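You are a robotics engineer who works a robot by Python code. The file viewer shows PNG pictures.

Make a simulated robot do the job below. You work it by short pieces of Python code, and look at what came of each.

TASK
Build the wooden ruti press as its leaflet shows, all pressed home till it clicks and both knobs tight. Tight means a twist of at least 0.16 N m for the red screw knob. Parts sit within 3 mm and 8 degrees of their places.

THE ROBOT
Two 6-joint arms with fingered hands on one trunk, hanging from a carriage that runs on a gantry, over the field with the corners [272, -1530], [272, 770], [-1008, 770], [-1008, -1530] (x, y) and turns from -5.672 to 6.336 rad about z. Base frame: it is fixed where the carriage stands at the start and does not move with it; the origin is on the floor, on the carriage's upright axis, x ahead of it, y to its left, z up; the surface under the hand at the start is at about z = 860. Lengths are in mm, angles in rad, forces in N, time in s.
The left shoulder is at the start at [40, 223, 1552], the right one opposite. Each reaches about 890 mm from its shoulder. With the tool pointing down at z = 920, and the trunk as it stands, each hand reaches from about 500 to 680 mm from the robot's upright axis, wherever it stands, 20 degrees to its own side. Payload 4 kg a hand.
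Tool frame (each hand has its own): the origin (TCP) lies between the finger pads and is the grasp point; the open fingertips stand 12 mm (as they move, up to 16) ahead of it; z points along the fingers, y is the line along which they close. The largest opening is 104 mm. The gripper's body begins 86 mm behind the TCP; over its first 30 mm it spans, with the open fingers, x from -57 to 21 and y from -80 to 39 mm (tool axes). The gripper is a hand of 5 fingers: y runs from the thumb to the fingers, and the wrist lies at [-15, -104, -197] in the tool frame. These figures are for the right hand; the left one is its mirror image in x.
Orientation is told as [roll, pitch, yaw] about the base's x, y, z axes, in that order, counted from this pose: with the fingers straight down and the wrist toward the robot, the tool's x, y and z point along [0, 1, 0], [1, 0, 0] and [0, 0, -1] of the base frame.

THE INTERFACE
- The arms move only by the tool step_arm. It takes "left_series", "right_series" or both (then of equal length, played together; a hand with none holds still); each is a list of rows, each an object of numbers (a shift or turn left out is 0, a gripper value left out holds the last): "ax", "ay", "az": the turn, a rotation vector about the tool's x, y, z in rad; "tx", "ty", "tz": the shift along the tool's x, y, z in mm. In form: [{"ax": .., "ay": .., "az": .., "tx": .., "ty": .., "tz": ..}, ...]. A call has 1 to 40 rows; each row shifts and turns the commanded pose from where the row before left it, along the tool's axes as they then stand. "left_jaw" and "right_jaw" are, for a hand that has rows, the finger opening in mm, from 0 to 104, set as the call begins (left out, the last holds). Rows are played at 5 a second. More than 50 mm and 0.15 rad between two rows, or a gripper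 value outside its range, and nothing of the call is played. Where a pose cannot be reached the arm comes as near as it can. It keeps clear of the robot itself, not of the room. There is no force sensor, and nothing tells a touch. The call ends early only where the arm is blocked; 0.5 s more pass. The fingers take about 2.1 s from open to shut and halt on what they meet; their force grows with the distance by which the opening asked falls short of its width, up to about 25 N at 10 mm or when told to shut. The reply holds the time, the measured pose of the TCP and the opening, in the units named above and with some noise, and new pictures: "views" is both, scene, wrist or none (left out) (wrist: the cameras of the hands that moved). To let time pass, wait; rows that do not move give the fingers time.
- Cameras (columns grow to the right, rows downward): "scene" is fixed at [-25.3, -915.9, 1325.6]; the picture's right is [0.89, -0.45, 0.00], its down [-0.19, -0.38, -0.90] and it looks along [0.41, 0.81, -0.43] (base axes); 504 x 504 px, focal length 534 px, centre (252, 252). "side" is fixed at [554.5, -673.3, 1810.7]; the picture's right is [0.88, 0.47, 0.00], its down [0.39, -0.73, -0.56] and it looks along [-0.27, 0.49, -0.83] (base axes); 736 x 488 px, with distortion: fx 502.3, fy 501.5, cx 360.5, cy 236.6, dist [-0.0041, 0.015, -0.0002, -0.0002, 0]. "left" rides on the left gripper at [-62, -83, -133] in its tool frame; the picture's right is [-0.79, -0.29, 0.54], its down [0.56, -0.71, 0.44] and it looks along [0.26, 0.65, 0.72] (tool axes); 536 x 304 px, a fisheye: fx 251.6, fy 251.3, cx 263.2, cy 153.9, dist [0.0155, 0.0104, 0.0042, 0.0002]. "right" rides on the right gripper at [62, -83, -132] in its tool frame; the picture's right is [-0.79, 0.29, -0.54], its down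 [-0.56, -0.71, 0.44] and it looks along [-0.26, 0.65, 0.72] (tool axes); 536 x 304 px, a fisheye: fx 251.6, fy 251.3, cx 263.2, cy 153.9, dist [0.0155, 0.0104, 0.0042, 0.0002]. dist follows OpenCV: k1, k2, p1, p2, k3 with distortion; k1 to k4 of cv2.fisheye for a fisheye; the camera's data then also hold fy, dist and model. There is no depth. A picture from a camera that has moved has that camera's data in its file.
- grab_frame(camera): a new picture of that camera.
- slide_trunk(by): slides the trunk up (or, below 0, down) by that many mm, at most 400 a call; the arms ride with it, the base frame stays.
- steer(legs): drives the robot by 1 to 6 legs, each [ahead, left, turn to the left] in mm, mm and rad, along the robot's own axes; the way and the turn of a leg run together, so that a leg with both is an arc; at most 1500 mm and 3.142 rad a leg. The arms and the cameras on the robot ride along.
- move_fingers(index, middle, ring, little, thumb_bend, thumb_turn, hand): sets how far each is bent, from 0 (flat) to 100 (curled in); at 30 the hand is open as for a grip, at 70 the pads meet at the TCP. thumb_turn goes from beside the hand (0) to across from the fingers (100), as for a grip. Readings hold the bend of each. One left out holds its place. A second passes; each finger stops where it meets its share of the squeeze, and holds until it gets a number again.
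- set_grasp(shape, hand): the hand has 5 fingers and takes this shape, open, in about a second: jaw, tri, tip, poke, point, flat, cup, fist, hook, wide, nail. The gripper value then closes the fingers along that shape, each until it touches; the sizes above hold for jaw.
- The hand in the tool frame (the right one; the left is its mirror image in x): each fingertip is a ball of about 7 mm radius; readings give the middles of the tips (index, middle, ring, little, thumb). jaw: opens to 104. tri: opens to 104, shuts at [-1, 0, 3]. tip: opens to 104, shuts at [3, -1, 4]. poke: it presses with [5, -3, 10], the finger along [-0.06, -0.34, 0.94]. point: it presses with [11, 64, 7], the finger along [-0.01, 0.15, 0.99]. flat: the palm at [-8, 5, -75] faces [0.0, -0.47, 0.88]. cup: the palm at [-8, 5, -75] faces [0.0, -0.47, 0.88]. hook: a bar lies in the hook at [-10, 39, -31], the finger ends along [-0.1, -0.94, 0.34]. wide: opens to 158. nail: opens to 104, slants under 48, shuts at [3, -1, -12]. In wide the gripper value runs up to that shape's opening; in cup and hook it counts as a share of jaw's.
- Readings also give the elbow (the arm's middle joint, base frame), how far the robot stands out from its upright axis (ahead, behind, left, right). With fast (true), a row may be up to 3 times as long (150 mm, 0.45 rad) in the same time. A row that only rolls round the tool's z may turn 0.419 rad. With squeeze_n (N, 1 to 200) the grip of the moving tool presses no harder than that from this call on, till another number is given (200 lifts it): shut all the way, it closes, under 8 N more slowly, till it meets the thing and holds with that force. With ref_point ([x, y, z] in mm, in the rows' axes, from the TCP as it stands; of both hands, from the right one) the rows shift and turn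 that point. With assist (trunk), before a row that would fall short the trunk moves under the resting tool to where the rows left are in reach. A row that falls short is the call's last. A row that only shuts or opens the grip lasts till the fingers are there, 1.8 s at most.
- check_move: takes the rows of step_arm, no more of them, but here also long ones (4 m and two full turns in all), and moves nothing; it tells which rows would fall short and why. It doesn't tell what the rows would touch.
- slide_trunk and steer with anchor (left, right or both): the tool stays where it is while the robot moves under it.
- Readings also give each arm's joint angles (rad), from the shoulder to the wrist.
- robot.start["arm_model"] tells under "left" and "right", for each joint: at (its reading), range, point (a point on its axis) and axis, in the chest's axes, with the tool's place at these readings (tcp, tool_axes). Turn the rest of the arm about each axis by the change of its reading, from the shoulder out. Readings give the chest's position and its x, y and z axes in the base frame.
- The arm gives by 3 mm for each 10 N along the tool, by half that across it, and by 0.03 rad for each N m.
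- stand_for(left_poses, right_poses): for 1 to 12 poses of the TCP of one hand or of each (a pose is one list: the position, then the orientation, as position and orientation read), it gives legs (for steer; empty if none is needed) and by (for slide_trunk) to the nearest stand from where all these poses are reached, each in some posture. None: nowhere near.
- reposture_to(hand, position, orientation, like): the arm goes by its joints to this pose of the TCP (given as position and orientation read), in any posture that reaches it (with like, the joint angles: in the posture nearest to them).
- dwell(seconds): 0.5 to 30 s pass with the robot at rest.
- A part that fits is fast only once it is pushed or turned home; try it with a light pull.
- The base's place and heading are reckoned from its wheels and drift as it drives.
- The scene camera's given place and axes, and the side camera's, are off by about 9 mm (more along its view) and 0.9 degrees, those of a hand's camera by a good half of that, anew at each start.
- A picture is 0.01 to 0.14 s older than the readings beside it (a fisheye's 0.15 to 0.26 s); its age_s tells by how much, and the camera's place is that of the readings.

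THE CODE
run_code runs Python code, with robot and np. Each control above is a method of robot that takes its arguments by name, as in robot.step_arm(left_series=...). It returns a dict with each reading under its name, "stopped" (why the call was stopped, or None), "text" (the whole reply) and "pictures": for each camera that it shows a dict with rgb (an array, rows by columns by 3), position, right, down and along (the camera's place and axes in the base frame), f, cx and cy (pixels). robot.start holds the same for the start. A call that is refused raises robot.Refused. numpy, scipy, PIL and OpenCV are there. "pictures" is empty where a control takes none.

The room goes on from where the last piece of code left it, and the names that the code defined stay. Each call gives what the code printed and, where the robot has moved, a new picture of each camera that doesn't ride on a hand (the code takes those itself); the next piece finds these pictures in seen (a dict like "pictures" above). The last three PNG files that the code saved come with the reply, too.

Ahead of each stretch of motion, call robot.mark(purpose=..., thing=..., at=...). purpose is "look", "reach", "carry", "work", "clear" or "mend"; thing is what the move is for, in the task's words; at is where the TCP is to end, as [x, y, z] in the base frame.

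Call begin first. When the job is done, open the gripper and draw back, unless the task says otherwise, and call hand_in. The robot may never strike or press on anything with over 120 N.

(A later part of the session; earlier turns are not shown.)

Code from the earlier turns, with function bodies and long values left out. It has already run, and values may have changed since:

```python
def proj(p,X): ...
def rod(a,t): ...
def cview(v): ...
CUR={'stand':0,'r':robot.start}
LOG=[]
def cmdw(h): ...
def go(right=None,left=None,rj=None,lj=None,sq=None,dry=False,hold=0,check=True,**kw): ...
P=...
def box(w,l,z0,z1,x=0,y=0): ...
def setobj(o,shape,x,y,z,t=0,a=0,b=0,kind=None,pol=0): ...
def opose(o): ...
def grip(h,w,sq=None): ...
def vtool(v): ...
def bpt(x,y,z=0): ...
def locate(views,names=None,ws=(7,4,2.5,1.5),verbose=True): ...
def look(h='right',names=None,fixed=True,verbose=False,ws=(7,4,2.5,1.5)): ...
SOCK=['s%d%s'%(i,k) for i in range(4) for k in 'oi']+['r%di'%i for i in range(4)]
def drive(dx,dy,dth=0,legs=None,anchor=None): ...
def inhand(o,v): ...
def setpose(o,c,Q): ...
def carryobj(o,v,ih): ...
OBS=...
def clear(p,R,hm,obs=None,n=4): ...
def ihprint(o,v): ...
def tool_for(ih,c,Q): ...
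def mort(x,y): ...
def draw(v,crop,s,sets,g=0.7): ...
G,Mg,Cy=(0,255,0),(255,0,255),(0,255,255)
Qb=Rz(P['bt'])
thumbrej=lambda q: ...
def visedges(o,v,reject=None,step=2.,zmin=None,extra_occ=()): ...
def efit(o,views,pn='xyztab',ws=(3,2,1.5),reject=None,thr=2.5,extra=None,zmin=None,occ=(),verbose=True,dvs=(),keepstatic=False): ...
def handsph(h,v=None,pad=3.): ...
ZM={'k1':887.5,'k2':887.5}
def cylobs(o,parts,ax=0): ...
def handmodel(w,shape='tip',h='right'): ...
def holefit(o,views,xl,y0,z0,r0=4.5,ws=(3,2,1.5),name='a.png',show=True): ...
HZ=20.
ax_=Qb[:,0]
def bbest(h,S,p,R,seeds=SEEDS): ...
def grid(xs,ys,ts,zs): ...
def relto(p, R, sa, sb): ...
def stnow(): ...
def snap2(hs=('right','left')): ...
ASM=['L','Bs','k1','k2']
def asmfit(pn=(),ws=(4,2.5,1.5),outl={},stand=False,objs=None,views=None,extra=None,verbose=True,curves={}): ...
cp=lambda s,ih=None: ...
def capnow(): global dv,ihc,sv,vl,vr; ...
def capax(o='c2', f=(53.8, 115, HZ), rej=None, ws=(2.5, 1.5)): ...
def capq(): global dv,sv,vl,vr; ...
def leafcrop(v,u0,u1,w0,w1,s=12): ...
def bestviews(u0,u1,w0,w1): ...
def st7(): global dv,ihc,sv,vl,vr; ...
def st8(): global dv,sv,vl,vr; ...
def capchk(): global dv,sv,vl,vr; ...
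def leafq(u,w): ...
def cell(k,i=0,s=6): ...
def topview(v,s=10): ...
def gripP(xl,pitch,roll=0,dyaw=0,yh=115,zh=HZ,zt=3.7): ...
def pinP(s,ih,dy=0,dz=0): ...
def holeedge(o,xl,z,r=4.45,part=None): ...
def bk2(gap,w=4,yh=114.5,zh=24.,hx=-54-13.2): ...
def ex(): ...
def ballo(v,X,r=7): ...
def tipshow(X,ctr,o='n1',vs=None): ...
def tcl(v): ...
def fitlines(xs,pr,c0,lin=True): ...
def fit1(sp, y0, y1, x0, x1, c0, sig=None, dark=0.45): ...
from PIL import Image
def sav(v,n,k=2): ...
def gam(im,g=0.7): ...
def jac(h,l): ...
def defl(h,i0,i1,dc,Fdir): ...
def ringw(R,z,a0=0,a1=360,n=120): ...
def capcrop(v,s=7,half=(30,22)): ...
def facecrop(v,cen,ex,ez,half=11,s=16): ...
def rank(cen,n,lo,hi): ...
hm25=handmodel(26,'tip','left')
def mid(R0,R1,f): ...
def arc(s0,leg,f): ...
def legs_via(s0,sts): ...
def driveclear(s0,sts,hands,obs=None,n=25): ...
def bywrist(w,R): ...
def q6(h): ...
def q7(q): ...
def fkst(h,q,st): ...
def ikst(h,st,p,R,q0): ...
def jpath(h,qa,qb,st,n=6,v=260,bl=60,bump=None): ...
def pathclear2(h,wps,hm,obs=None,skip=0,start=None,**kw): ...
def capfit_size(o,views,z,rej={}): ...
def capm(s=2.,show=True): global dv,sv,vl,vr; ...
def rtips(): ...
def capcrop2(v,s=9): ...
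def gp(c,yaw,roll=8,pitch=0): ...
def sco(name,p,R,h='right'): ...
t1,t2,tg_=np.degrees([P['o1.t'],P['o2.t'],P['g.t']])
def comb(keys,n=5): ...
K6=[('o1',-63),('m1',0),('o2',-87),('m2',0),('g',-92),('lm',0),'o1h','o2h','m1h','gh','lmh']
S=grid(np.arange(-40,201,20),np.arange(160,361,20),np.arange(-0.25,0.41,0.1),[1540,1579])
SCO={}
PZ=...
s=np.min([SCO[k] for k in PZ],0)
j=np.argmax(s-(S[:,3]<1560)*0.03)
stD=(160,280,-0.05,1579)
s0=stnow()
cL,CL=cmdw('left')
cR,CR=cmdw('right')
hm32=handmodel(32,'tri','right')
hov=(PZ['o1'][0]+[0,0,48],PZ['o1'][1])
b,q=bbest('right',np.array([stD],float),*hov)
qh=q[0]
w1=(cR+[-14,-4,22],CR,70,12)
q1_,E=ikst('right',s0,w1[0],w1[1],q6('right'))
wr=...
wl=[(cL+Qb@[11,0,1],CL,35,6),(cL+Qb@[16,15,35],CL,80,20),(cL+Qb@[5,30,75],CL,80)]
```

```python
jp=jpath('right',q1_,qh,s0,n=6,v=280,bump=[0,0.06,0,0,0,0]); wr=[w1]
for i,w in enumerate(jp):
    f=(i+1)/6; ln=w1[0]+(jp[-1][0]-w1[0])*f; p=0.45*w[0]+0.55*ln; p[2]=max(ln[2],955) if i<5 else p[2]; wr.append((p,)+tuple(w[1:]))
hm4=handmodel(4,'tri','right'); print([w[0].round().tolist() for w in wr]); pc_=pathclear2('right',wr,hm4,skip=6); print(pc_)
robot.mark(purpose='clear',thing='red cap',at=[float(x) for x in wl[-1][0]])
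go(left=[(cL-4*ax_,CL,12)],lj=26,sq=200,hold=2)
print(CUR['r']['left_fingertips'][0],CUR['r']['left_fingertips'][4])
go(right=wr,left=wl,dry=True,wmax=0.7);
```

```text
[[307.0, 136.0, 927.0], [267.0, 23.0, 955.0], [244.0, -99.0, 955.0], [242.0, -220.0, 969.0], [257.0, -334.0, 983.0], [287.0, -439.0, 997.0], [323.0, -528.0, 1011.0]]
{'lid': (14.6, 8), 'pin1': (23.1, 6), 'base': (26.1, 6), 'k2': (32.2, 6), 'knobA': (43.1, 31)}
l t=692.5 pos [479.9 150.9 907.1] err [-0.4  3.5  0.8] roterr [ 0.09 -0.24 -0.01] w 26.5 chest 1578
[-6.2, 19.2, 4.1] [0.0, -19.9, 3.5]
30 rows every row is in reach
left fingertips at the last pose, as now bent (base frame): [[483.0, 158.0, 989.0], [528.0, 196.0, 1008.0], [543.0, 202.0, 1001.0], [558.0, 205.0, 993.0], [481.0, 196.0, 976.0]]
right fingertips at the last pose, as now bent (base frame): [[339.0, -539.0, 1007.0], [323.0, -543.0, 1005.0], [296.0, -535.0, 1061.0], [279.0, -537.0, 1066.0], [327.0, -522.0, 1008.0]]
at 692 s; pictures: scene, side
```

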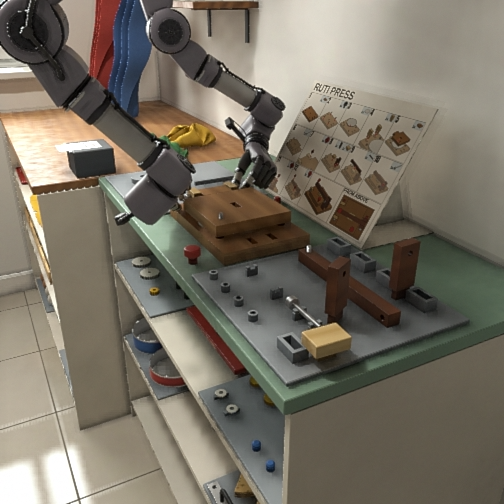

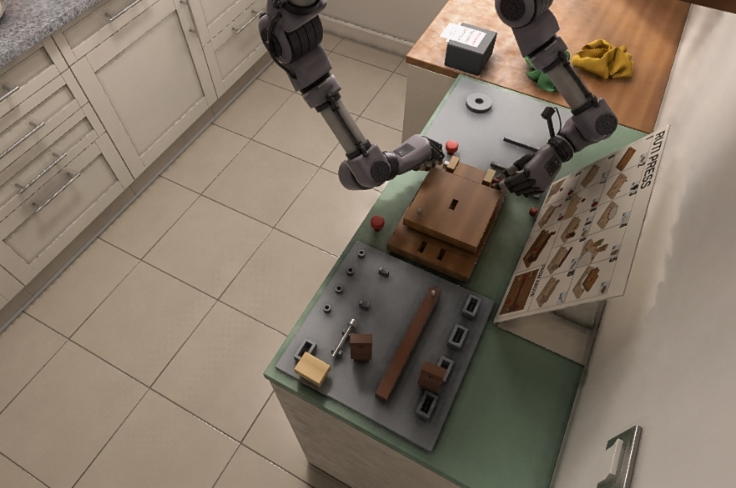

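```python
robot.mark(purpose='reach',thing='dark post',at=[float(x) for x in PZ['o1'][0]])
go(right=wr,left=wl,wmax=0.7)
r=drive(0,0,legs=legs_via(stnow(),[stD])); print(r['stopped'],stnow())
vr,vl,sv,dv=snap2(); sav(vr,'a.png',3); sav(vl,'b.png',3)
```

```text
r t=699.0 pos [ 322.8 -529.2 1010.6] err [-0.2 -1.2 -0.2] roterr [ 0.02 -0.07 -0.06] w 4.5 chest 1578
l t=699.0 pos [489.1 179.6 981.4] err [0.2 2.1 0.1] roterr [ 0.09 -0.24 -0.01] w 27.2 chest 1578
r t=700.5 pos [ 389.4 -371.4 1011.1] err [-0.1 -0.4 -0.1] roterr [ 0.01 -0.04 -0.03] w 4.5 chest 1580
l t=700.5 pos [413.6 355.7 981.8] err [0.1 0.6 0. ] roterr [ 0.04 -0.12 -0.01] w 27.2 chest 1580
carriage [157.8, 269.9, -0.047]
None (np.float64(162.81150967971595), np.float64(275.07459113403206), np.float64(-0.052828576793300754), np.float64(1580.0))
at 701 s; pictures: scene, side, a.png, b.png
```

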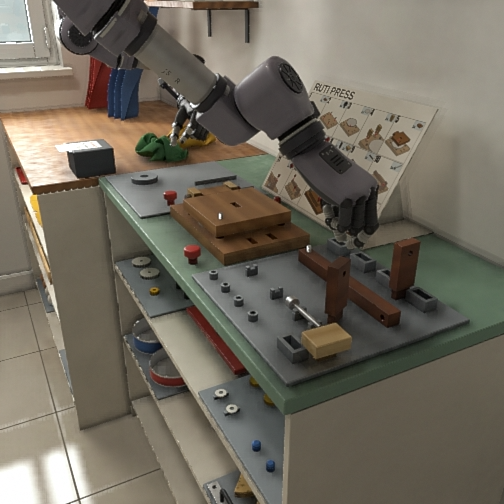

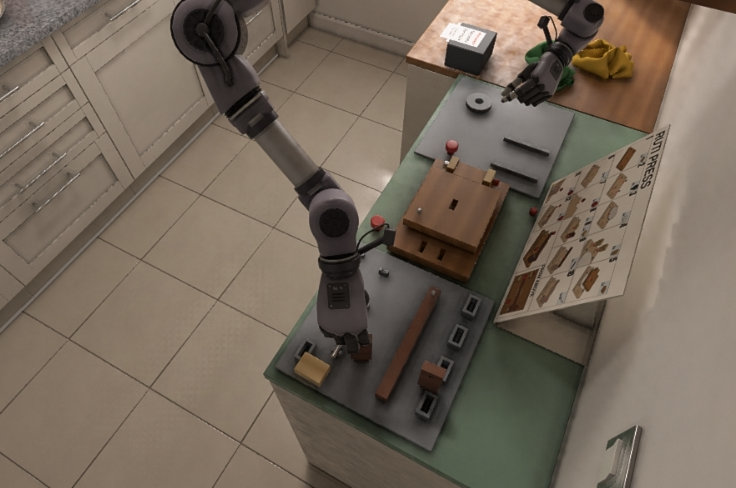

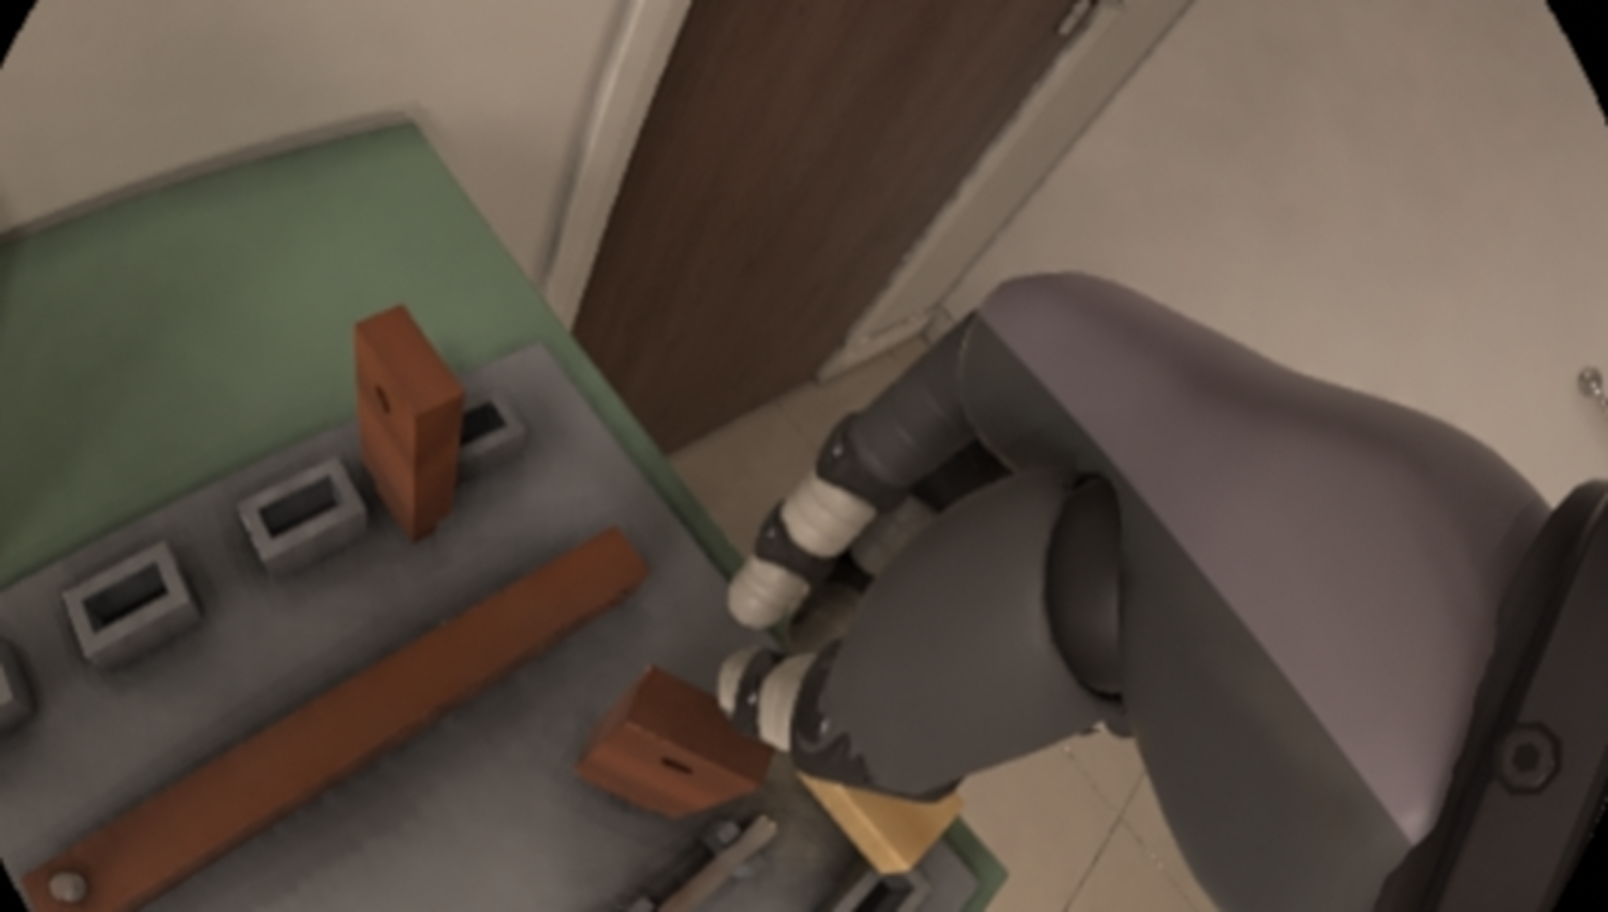

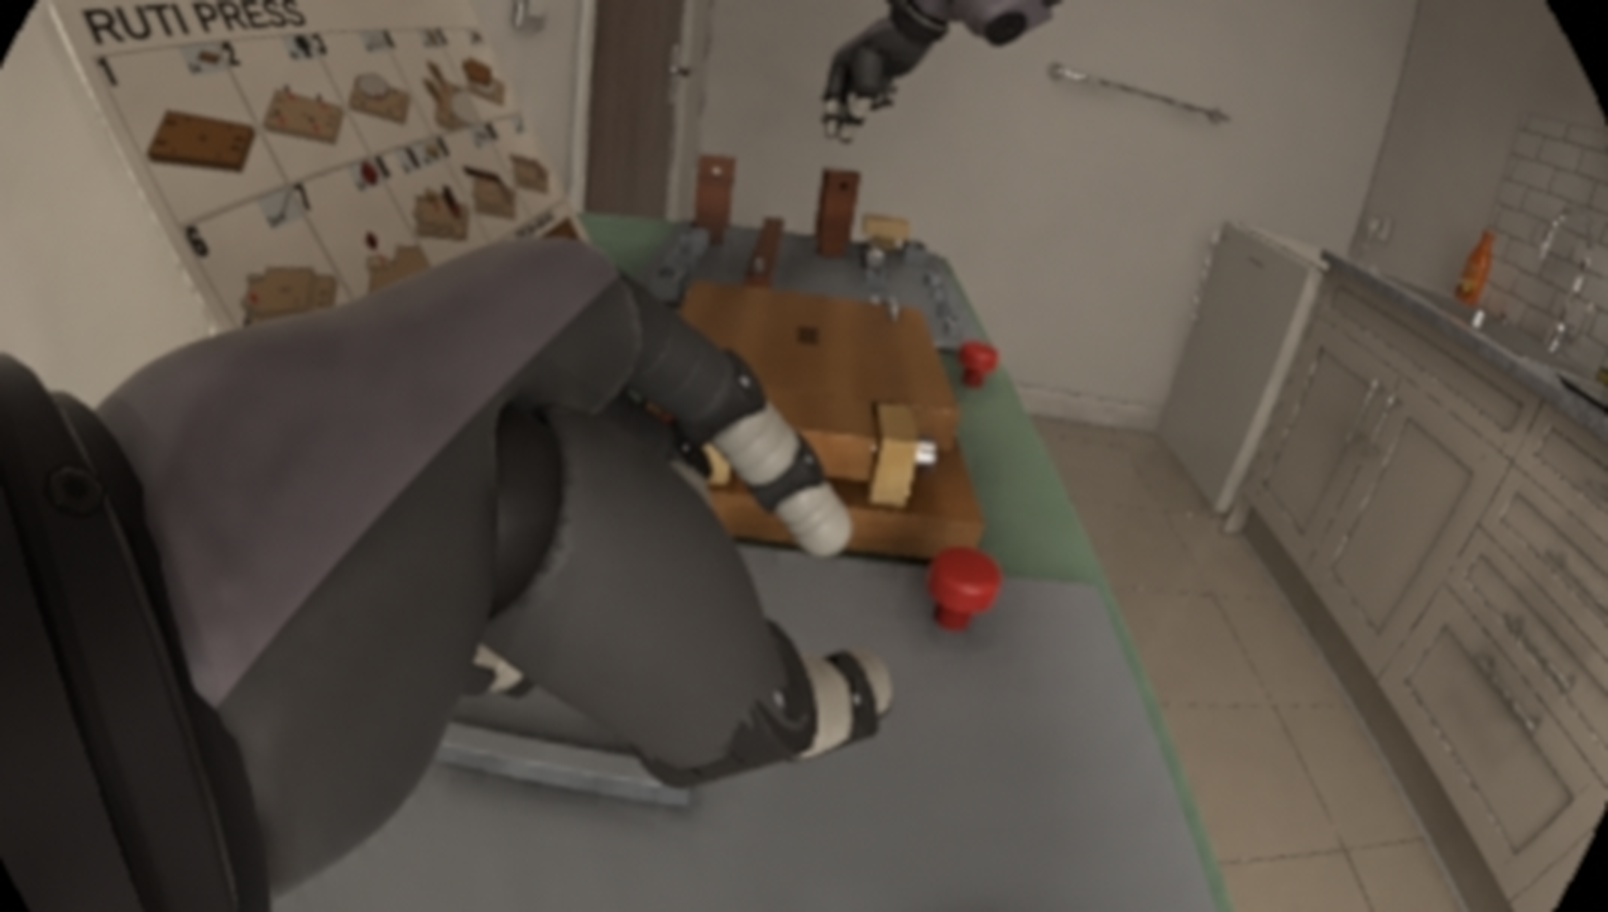

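```python
locate([vr],SOCK,ws=(7,4,2.5,1.5)); print((vtool(vr)[0]-cmdw('right')[0]).round(1))
Image.fromarray(draw(vr,(0,90,340,304),5,[(visedges('o1',vr)()[0],G),(visedges('o2',vr)()[0],G),(visedges('g',vr)()[0],Cy)])).save('a.png')
```

```text
n 81 med px 0.13 
stand 16 [2.98 0.29] -0.095
R252 {'s1o': 16, 's1i': 16, 's2o': 16, 's2i': 16, 's3i': 8} [ 0.14 -0.13  0.62] [-0.03 -0.03  0.05]
[-0.7  0.5 -0.2]
at 701 s; pictures: a.png
```

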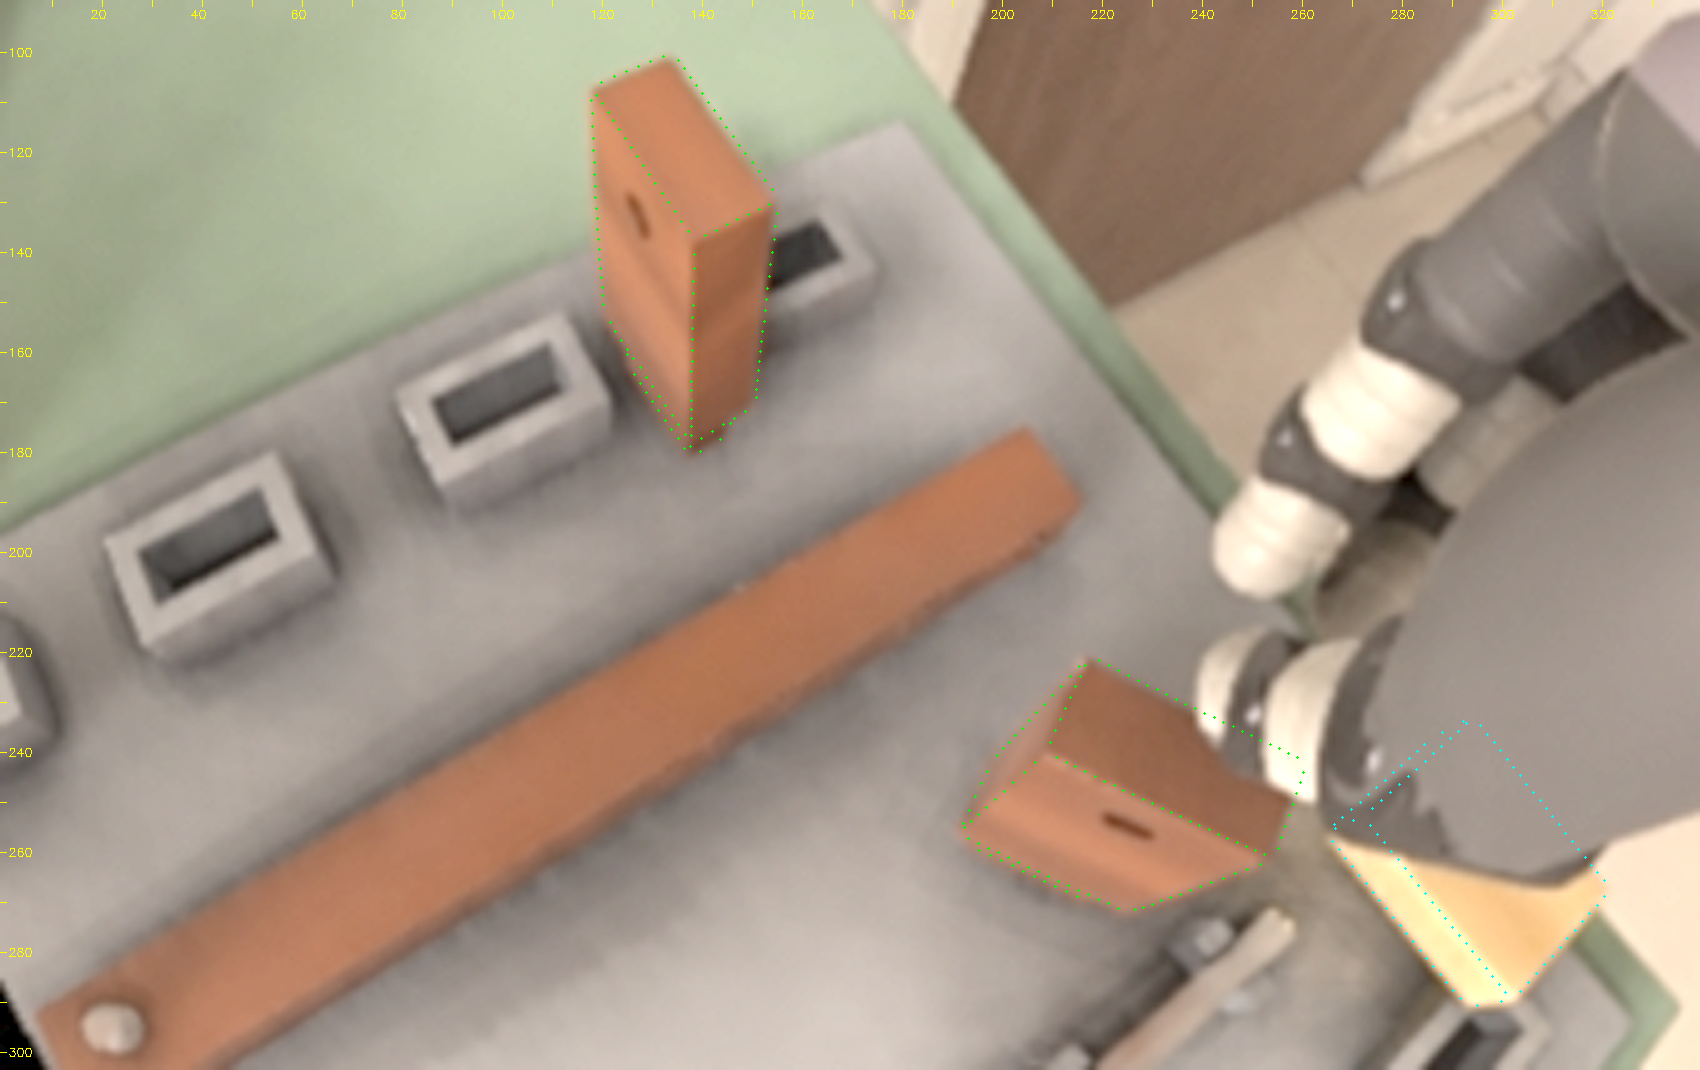

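```python
efit('o1',[vr,'S237','D237'],pn='xyt',reject={vr:lambda q:q[0]>236 and q[1]<252},ws=(2,1.5)); efit('o2',[vr,'S237','D237'],pn='xyt',ws=(2,1.5))
ims=[]
for o,vs,xl in (('o1',[vr,'L237'],-8.8),('o1',['S237','D237'],8.8),('o2',[vr,'L237'],-8.8),('o2',['S237','D237'],8.8)):
    im=holefit(o,vs,xl,0,65,r0=4.4,ws=(2.5,1.5)); print(o,xl,[round(P[k],2) for k in ('hy_','hz_','hr_')]); ims.append(im)
Image.fromarray(np.vstack([np.hstack(ims[:2]),np.hstack(ims[2:])])).save('a.png')
P.update(vw=11.8,vl=126.,vh=24.)
levershape=lambda:[box(P['vw'],P['vl'],0,P['vh'])]
setobj('v',levershape,458.5,-292,867.3)
Image.fromarray(np.hstack([draw('S237',(285,235,415,335),6,[(visedges('v','S237')()[0],G)])[:600],draw('D237',(365,280,455,410),5,[(visedges('v','D237')()[0],G)])[:600]])).save('b.png')
Image.fromarray(draw(vr,(0,160,240,304),6,[(visedges('v',vr)()[0],G)])).save('c.png')
```

```text
n 241 med px 0.23 o1.x=388.6(0.062) o1.y=-365.4(0.065) o1.t=-1.1(0.0038)
{'R252': 108, 'S237': 83, 'D237': 47} {}
n 277 med px 0.20 o2.x=525.6(0.074) o2.y=-356.4(0.05) o2.t=-1.52(0.0031)
{'R252': 123, 'S237': 98, 'D237': 53} {}
n 59 med px 0.22 hy_=-0.45(0.17) hz_=62.7(0.24) hr_=4.6(0.13)
o1 -8.8 [-0.45, 62.73, 4.6]
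n 59 med px 0.10 hy_=0.116(0.24) hz_=63.0(0.25) hr_=4.42(0.17)
o1 8.8 [0.12, 63.0, 4.42]
n 59 med px 0.21 hy_=-0.566(0.2) hz_=63.6(0.22) hr_=4.35(0.14)
o2 -8.8 [-0.57, 63.58, 4.35]
n 54 med px 0.31 hy_=0.726(0.25) hz_=64.0(0.25) hr_=3.91(0.18)
o2 8.8 [0.73, 64.02, 3.91]
at 701 s; pictures: a.png, b.png, c.png
```

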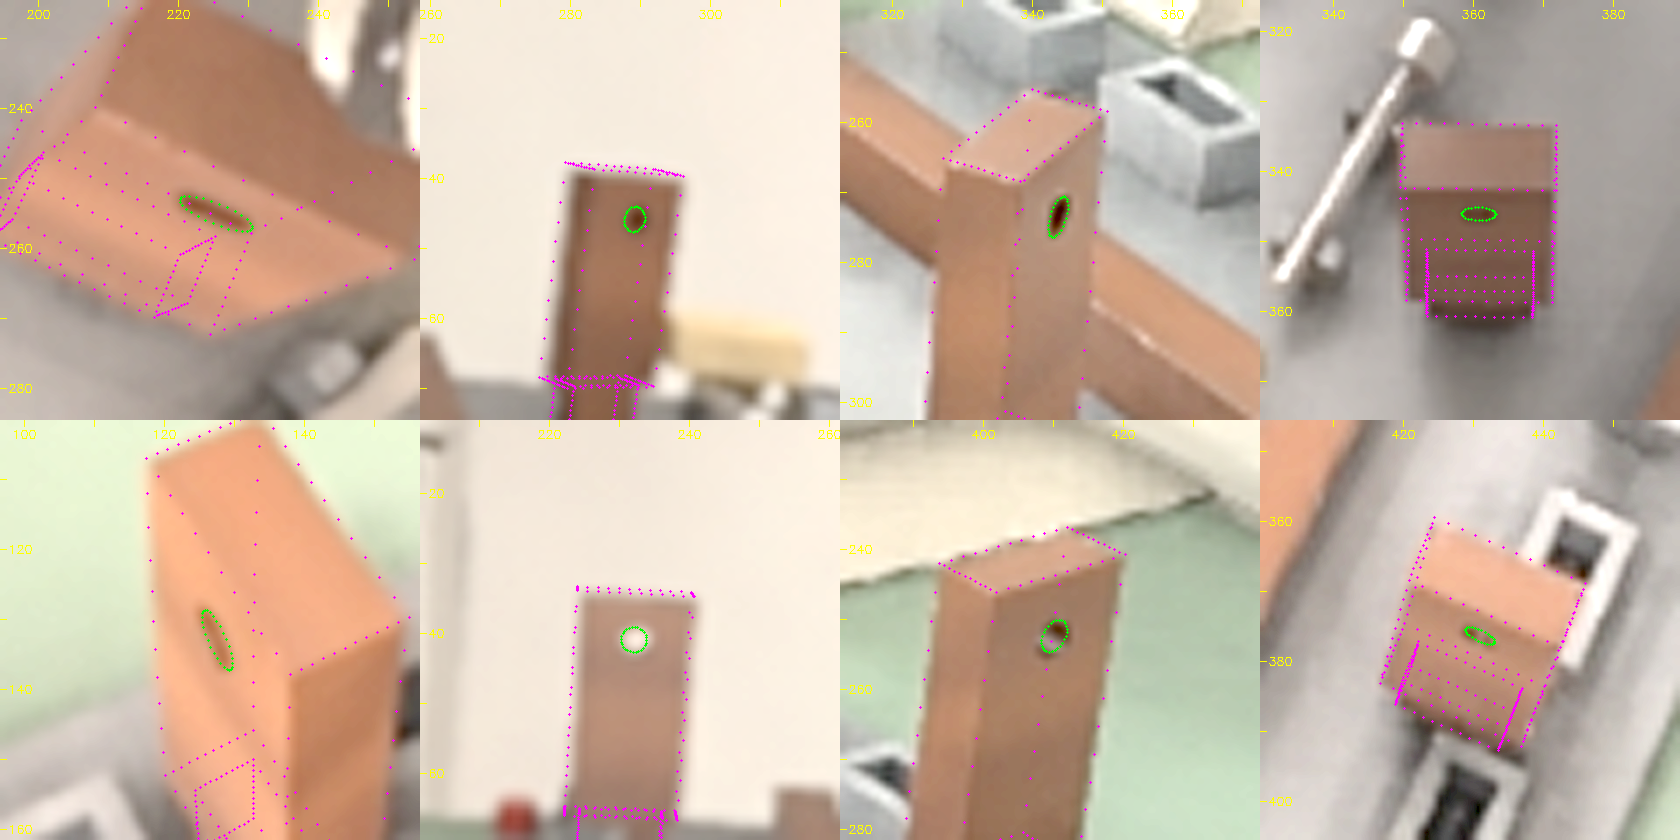

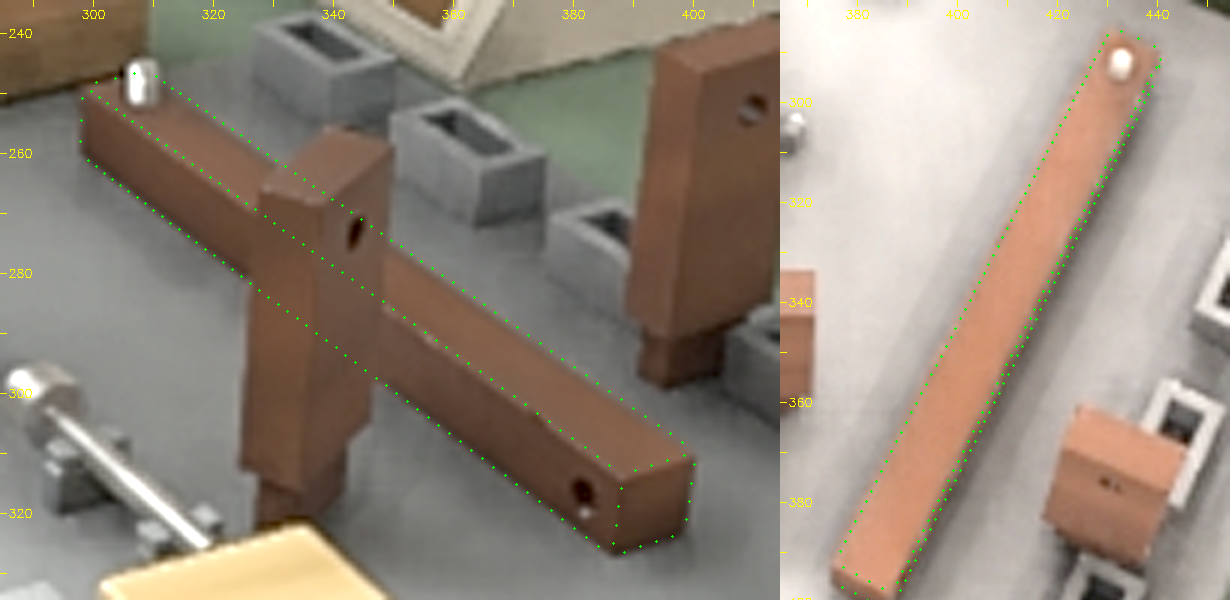

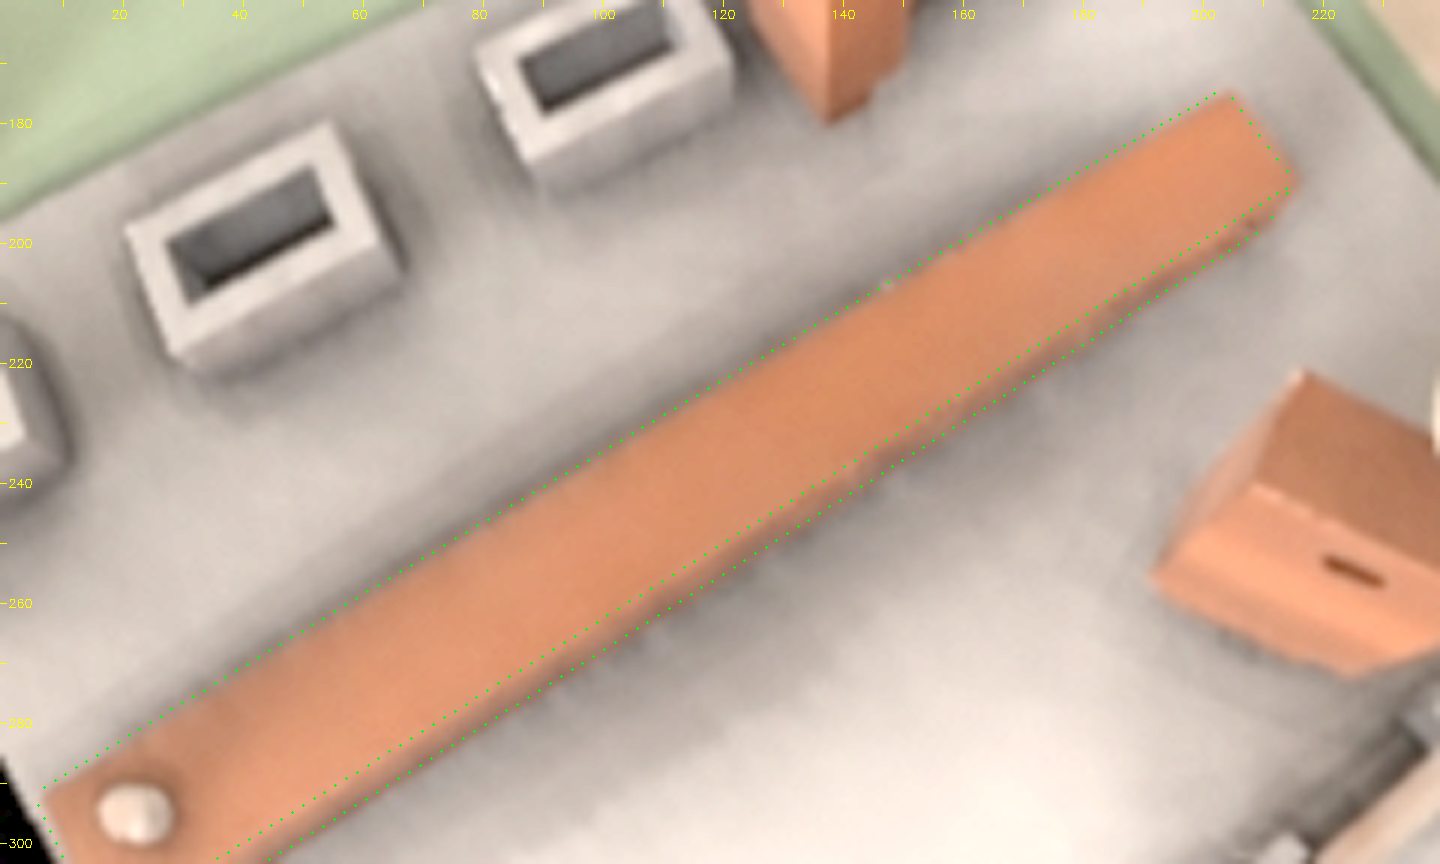

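```python
c,Q=opose('o1'); Tp,Rp=gp(c+[0,0,71],np.degrees(P['o1.t'])); print(clear(Tp,Rp,hm32))
pv,Rv=vtool(vr); cR,CR=cmdw('right'); e=pv-cR
go(right=[(Tp-e+[0,0,22],Rp,40,8),(Tp-e,Rp,40)],rj=33,sq=200)
hv,sv,dv=look('right',SOCK); efit('o1',[hv],pn='xy',reject={hv:thumbrej},ws=(2,1.5),extra=lambda:np.r_[(P['o1.x']-c[0])/0.7,(P['o1.y']-c[1])/0.7])
p_,R_=vtool(hv); print('grip point in tool',((opose('o1')[0]+[0,0,71]-p_)@R_).round(1),CUR['r']['right_fingertips'])
Image.fromarray(draw(hv,(180,160,320,290),8,[(visedges('o1',hv)()[0],G)])).save('a.png')
```

```text
{'o1': 6.7, 'g': 63.4, 'pin2': 68.9, 'rests': 70.5}
r t=702.5 pos [ 391.2 -365.7  963.1] err [0.9 0.8 0.2] roterr [-0.07  0.01 -0.09] w 31.7 chest 1580
R253 edges 71 tool [ 389.7 -364.7  962.7] err [ 0.2  2.  -0.2] rot [ 0.01  0.01 -0.11] DV [-0.6 -0.1 -0.1]
n 100 med px 0.24 o1.x=388.8(0.054) o1.y=-365.1(0.073)
{'R253': 96} {}
grip point in tool [-1.6 -0.   4. ] [[9.1, 23.1, 4.3], [-9.9, 23.0, 4.4], [-25.8, -7.0, -55.7], [-42.1, -10.2, -61.6], [-0.1, -23.8, 3.6]]
at 702 s; pictures: scene, side, a.png
```

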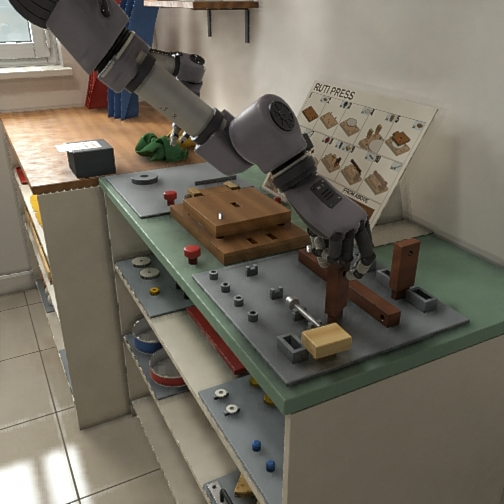

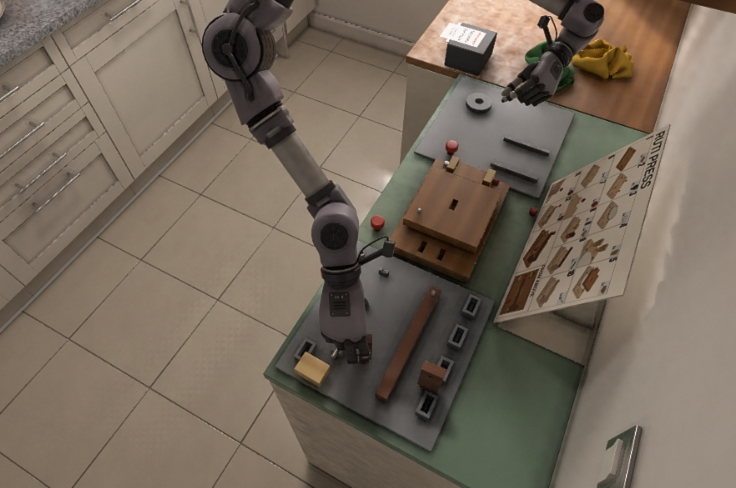

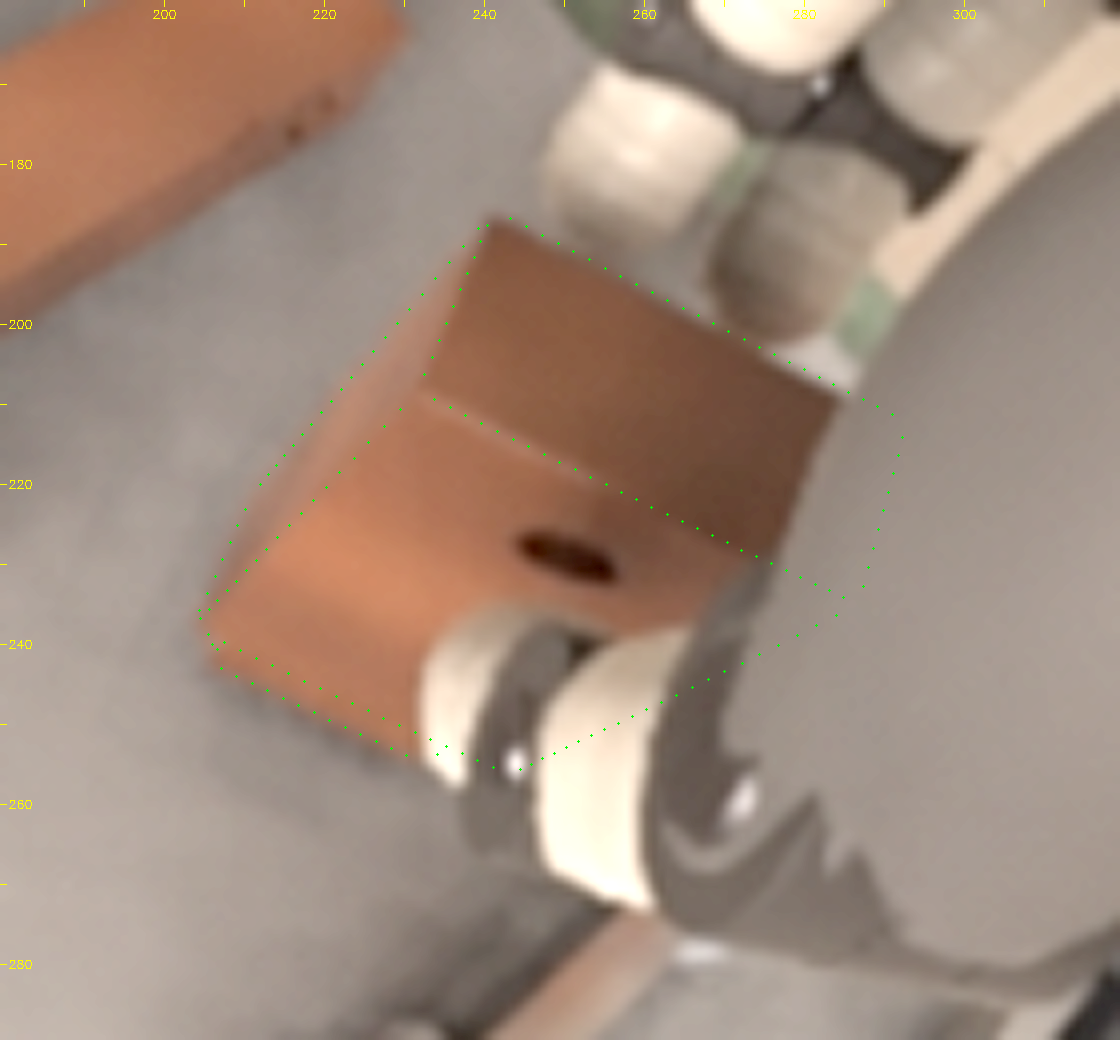

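```python
grip('right',0,15); ih=inhand('o1',hv); print(CUR['r']['right_fingertips'])
tg=bpt(-22,-115); T_,R_=tool_for(ih,tg+[0,-2,20+9],Qb); cR,CR=cmdw('right')
robot.mark(purpose='carry',thing='dark post',at=[float(x) for x in T_-[0,0,29]])
go(right=[(cR+[0,3,40],CR,90,22),(T_+[0,-35,12],mid(CR,R_,0.95),190,25),(T_,R_,60)])
BN=['base','m1','m2','lid','lidm']
vr,vl,sv,dv=snap2(); hv=vr; carryobj('o1',hv,ih)
asmfit(ws=(5,3,2,1.5),objs=['L','Bs','k1','k2'],stand=False); carryobj('o1',hv,ih); print((vtool(hv)[0]-cmdw('right')[0]).round(1))
Image.fromarray(draw(hv,(150,150,330,304),7,[(visedges('o1',hv)()[0],G),(mort(-22,-115),Mg),(mort(22,-115),Mg)])).save('a.png')
Image.fromarray(np.hstack([draw(sv,(225,165,285,250),11,[(visedges('o1',sv)()[0],G),(mort(-22,-115),Mg)]),draw(dv,(395,200,455,285),11,[(visedges('o1',dv)()[0],G),(mort(-22,-115),Mg)])])).save('b.png')
```

```text
r t=703.8 pos [ 390.1 -365.8  963. ] err [0.6 0.8 0.1] roterr [-0.02  0.03 -0.03] w 12.2 chest 1580
[[6.1, 10.7, 3.9], [-9.9, 12.9, 3.9], [-25.3, -6.8, -57.0], [-42.1, -10.2, -63.9], [0.1, -16.1, 3.2]]
r t=707.6 pos [391.  -84.7 991.4] err [ 0.6  0.5 -0. ] roterr [ 0.08 -0.02 -0.13] w 11.3 chest 1580
n 1064 med px 0.29 
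{'L@R254': 538, 'Bs@R254': 279, 'k1@R254': 39, 'k2@R254': 36, 'L@L254': 89, 'Bs@L254': 40, 'k2@L254': 31} {'R254': [0.2, 0.8, 0.2], 'L254': [0.1, 1.3, -2.1]}
[ 0.1  1.5 -1.3]
at 708 s; pictures: scene, side, a.png, b.png
```

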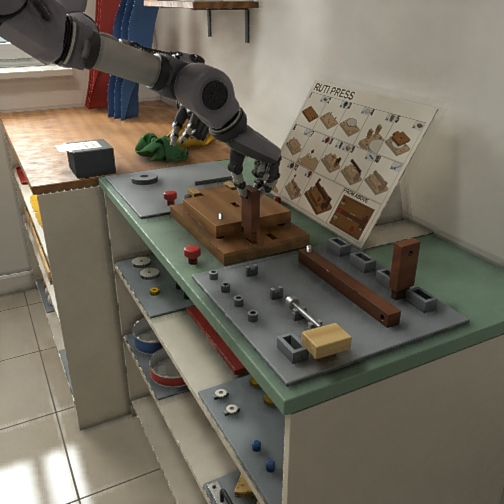

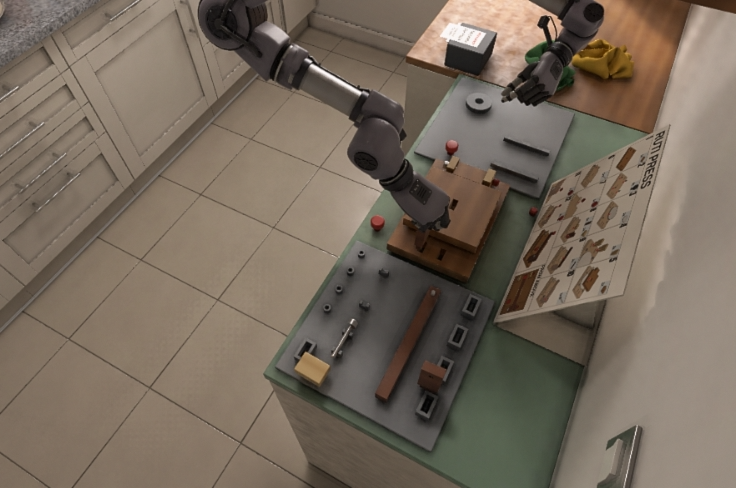

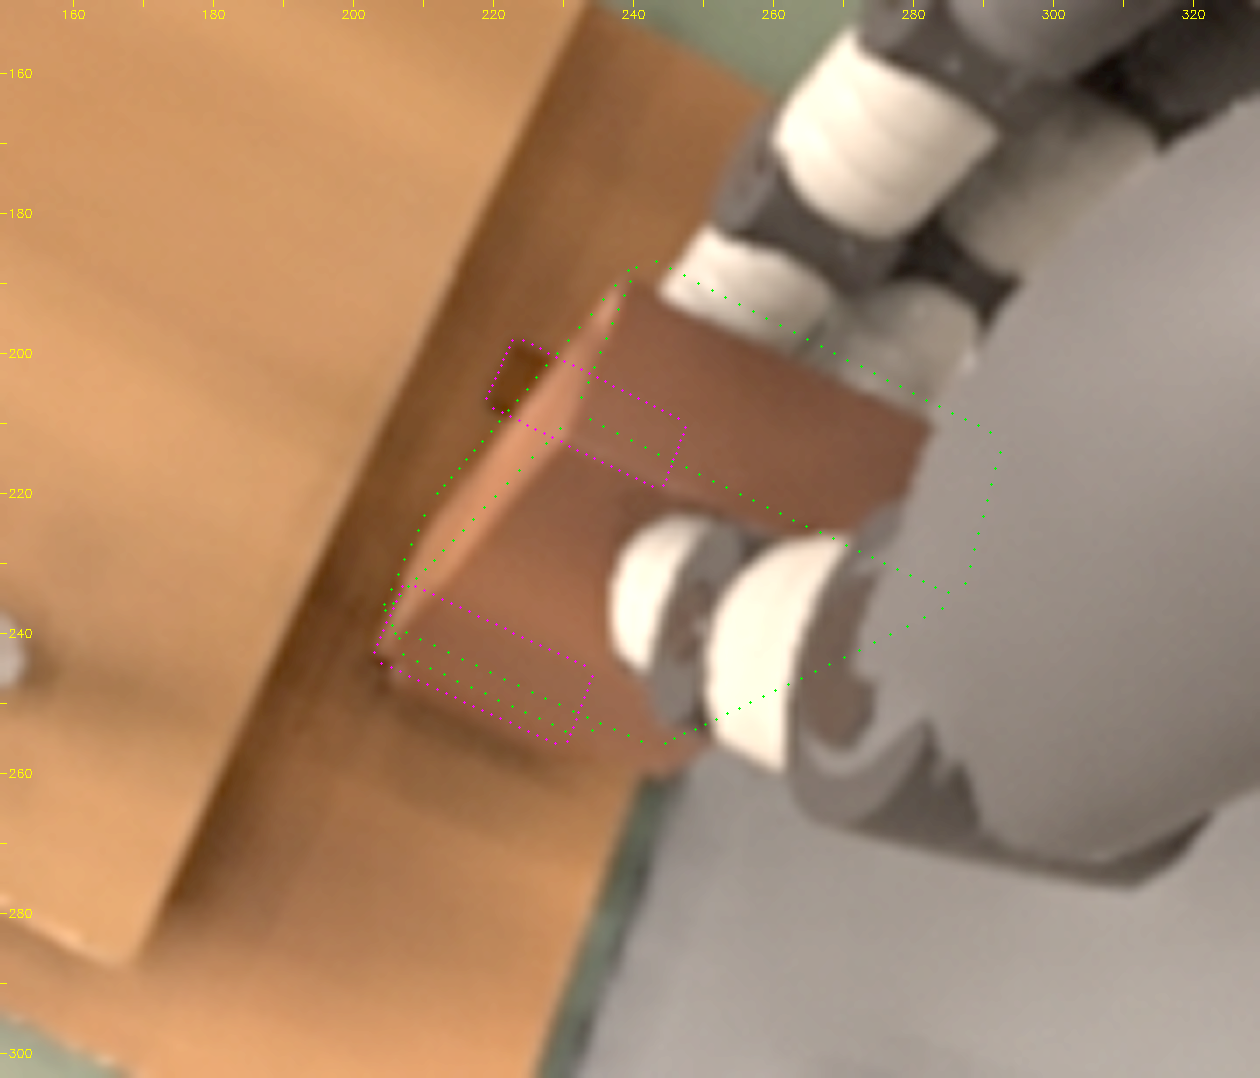

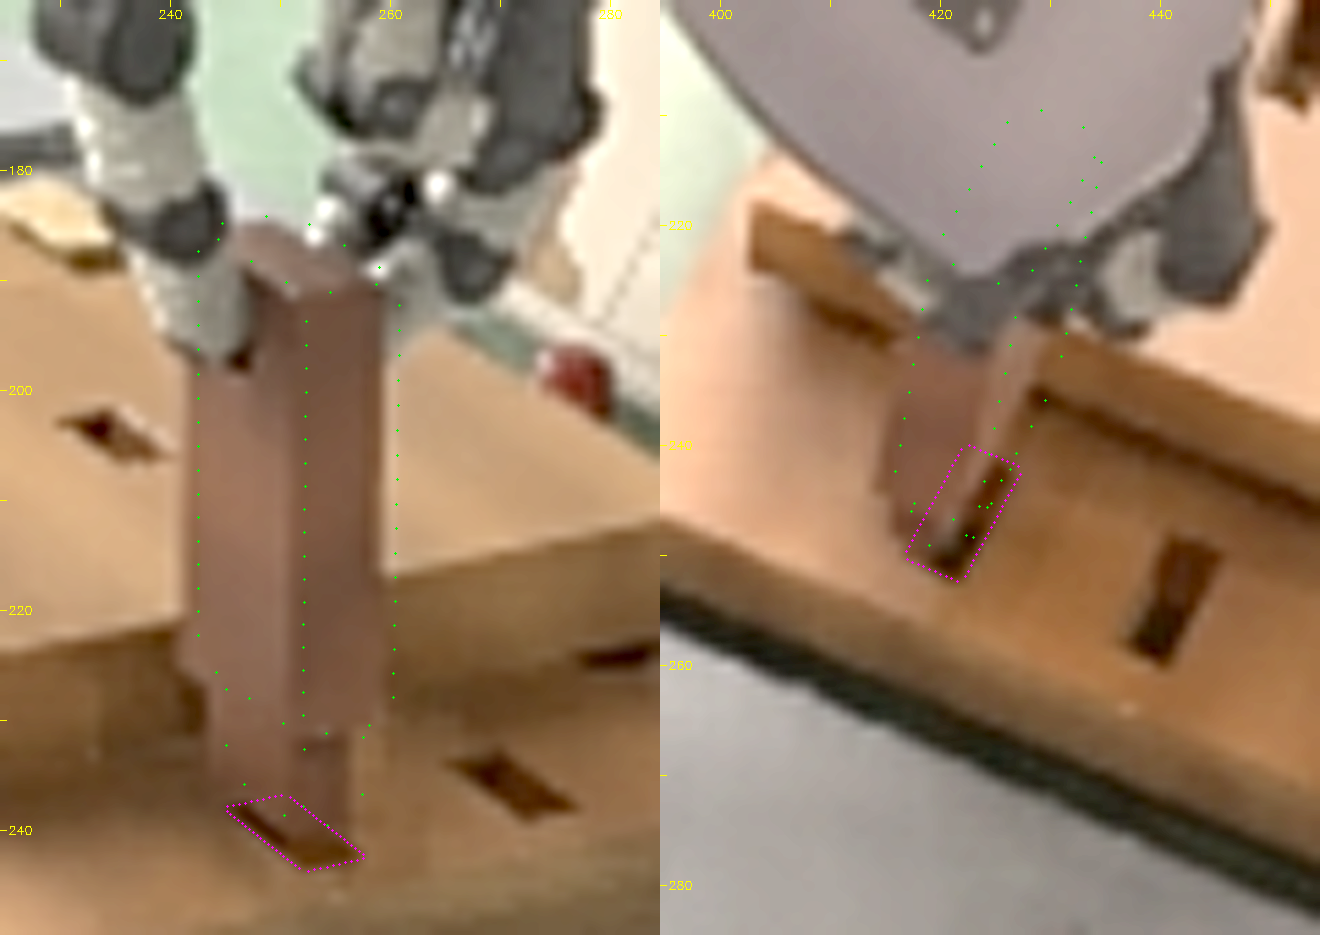

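```python
def handrej(v):
    S_=[handsph(h,{'right':vr,'left':vl}.get(h),pad=2.5) for h in ('right','left')]; return (np.vstack([s[0] for s in S_]),np.r_[S_[0][1],S_[1][1]])
print(ASM,ZM)
c,Q=opose('o1'); setpose('o1',c+[-3.3,0,-1],Q)
asmfit(['o1.'+k for k in 'xyztab'],ws=(3,2,1.5),objs=['L','Bs','k1','k2','o1'],views=[vr,sv,dv])
ih=ihprint('o1',hv); c,Q=opose('o1'); print('tenon end',((c+Q@[0,0,-20]-tg)@Qb).round(2))
def tri3(o,m,ch=(170,170,300,280),cs=None,cd=None):
    u=proj(cview(sv),opose(o)[0][None])[0].astype(int); w=proj(cview(dv),opose(o)[0][None])[0].astype(int)
    a=draw(vr,ch,7,[(visedges(o,vr)()[0],G),(m,Mg)]); b=draw(sv,(u[0]-18,u[1]-48,u[0]+18,u[1]+22),11,[(visedges(o,sv)()[0],G),(m,Mg)]); d=draw(dv,(w[0]-18,w[1]-45,w[0]+18,w[1]+25),11,[(visedges(o,dv)()[0],G),(m,Mg)])
    Image.fromarray(np.hstack([a[:770],b[:770],d[:770]])).save('a.png')
tri3('o1',mort(-22,-115))
```

```text
['L', 'Bs', 'k1', 'k2'] {'k1': 887.5, 'k2': 887.5}
n 1814 med px 0.29 o1.x=386.2(0.1) o1.y=-85.8(0.1) o1.z=914.8(0.28) o1.t=0.026(0.0046) o1.a=-0.0162(0.0019) o1.b=0.0186(0.0022)
{'L@R254': 539, 'Bs@R254': 237, 'k1@R254': 38, 'k2@R254': 36, 'o1@R254': 77, 'L@S254': 157, 'Bs@S254': 166, 'k1@S254': 6, 'k2@S254': 11, 'o1@S254': 59, 'L@D254': 184, 'Bs@D254': 245, 'k1@D254': 14, 'k2@D254': 12, 'o1@D254': 21} {'R254': [0.1, 0.7, 0.1]}
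in hand [-12.8  -3.8  74.2] pose [386.2 -85.8 914.8] [ 1.5 -0.9  1.1]
tenon end [-4.55 -1.9   7.58]
at 708 s; pictures: a.png
```

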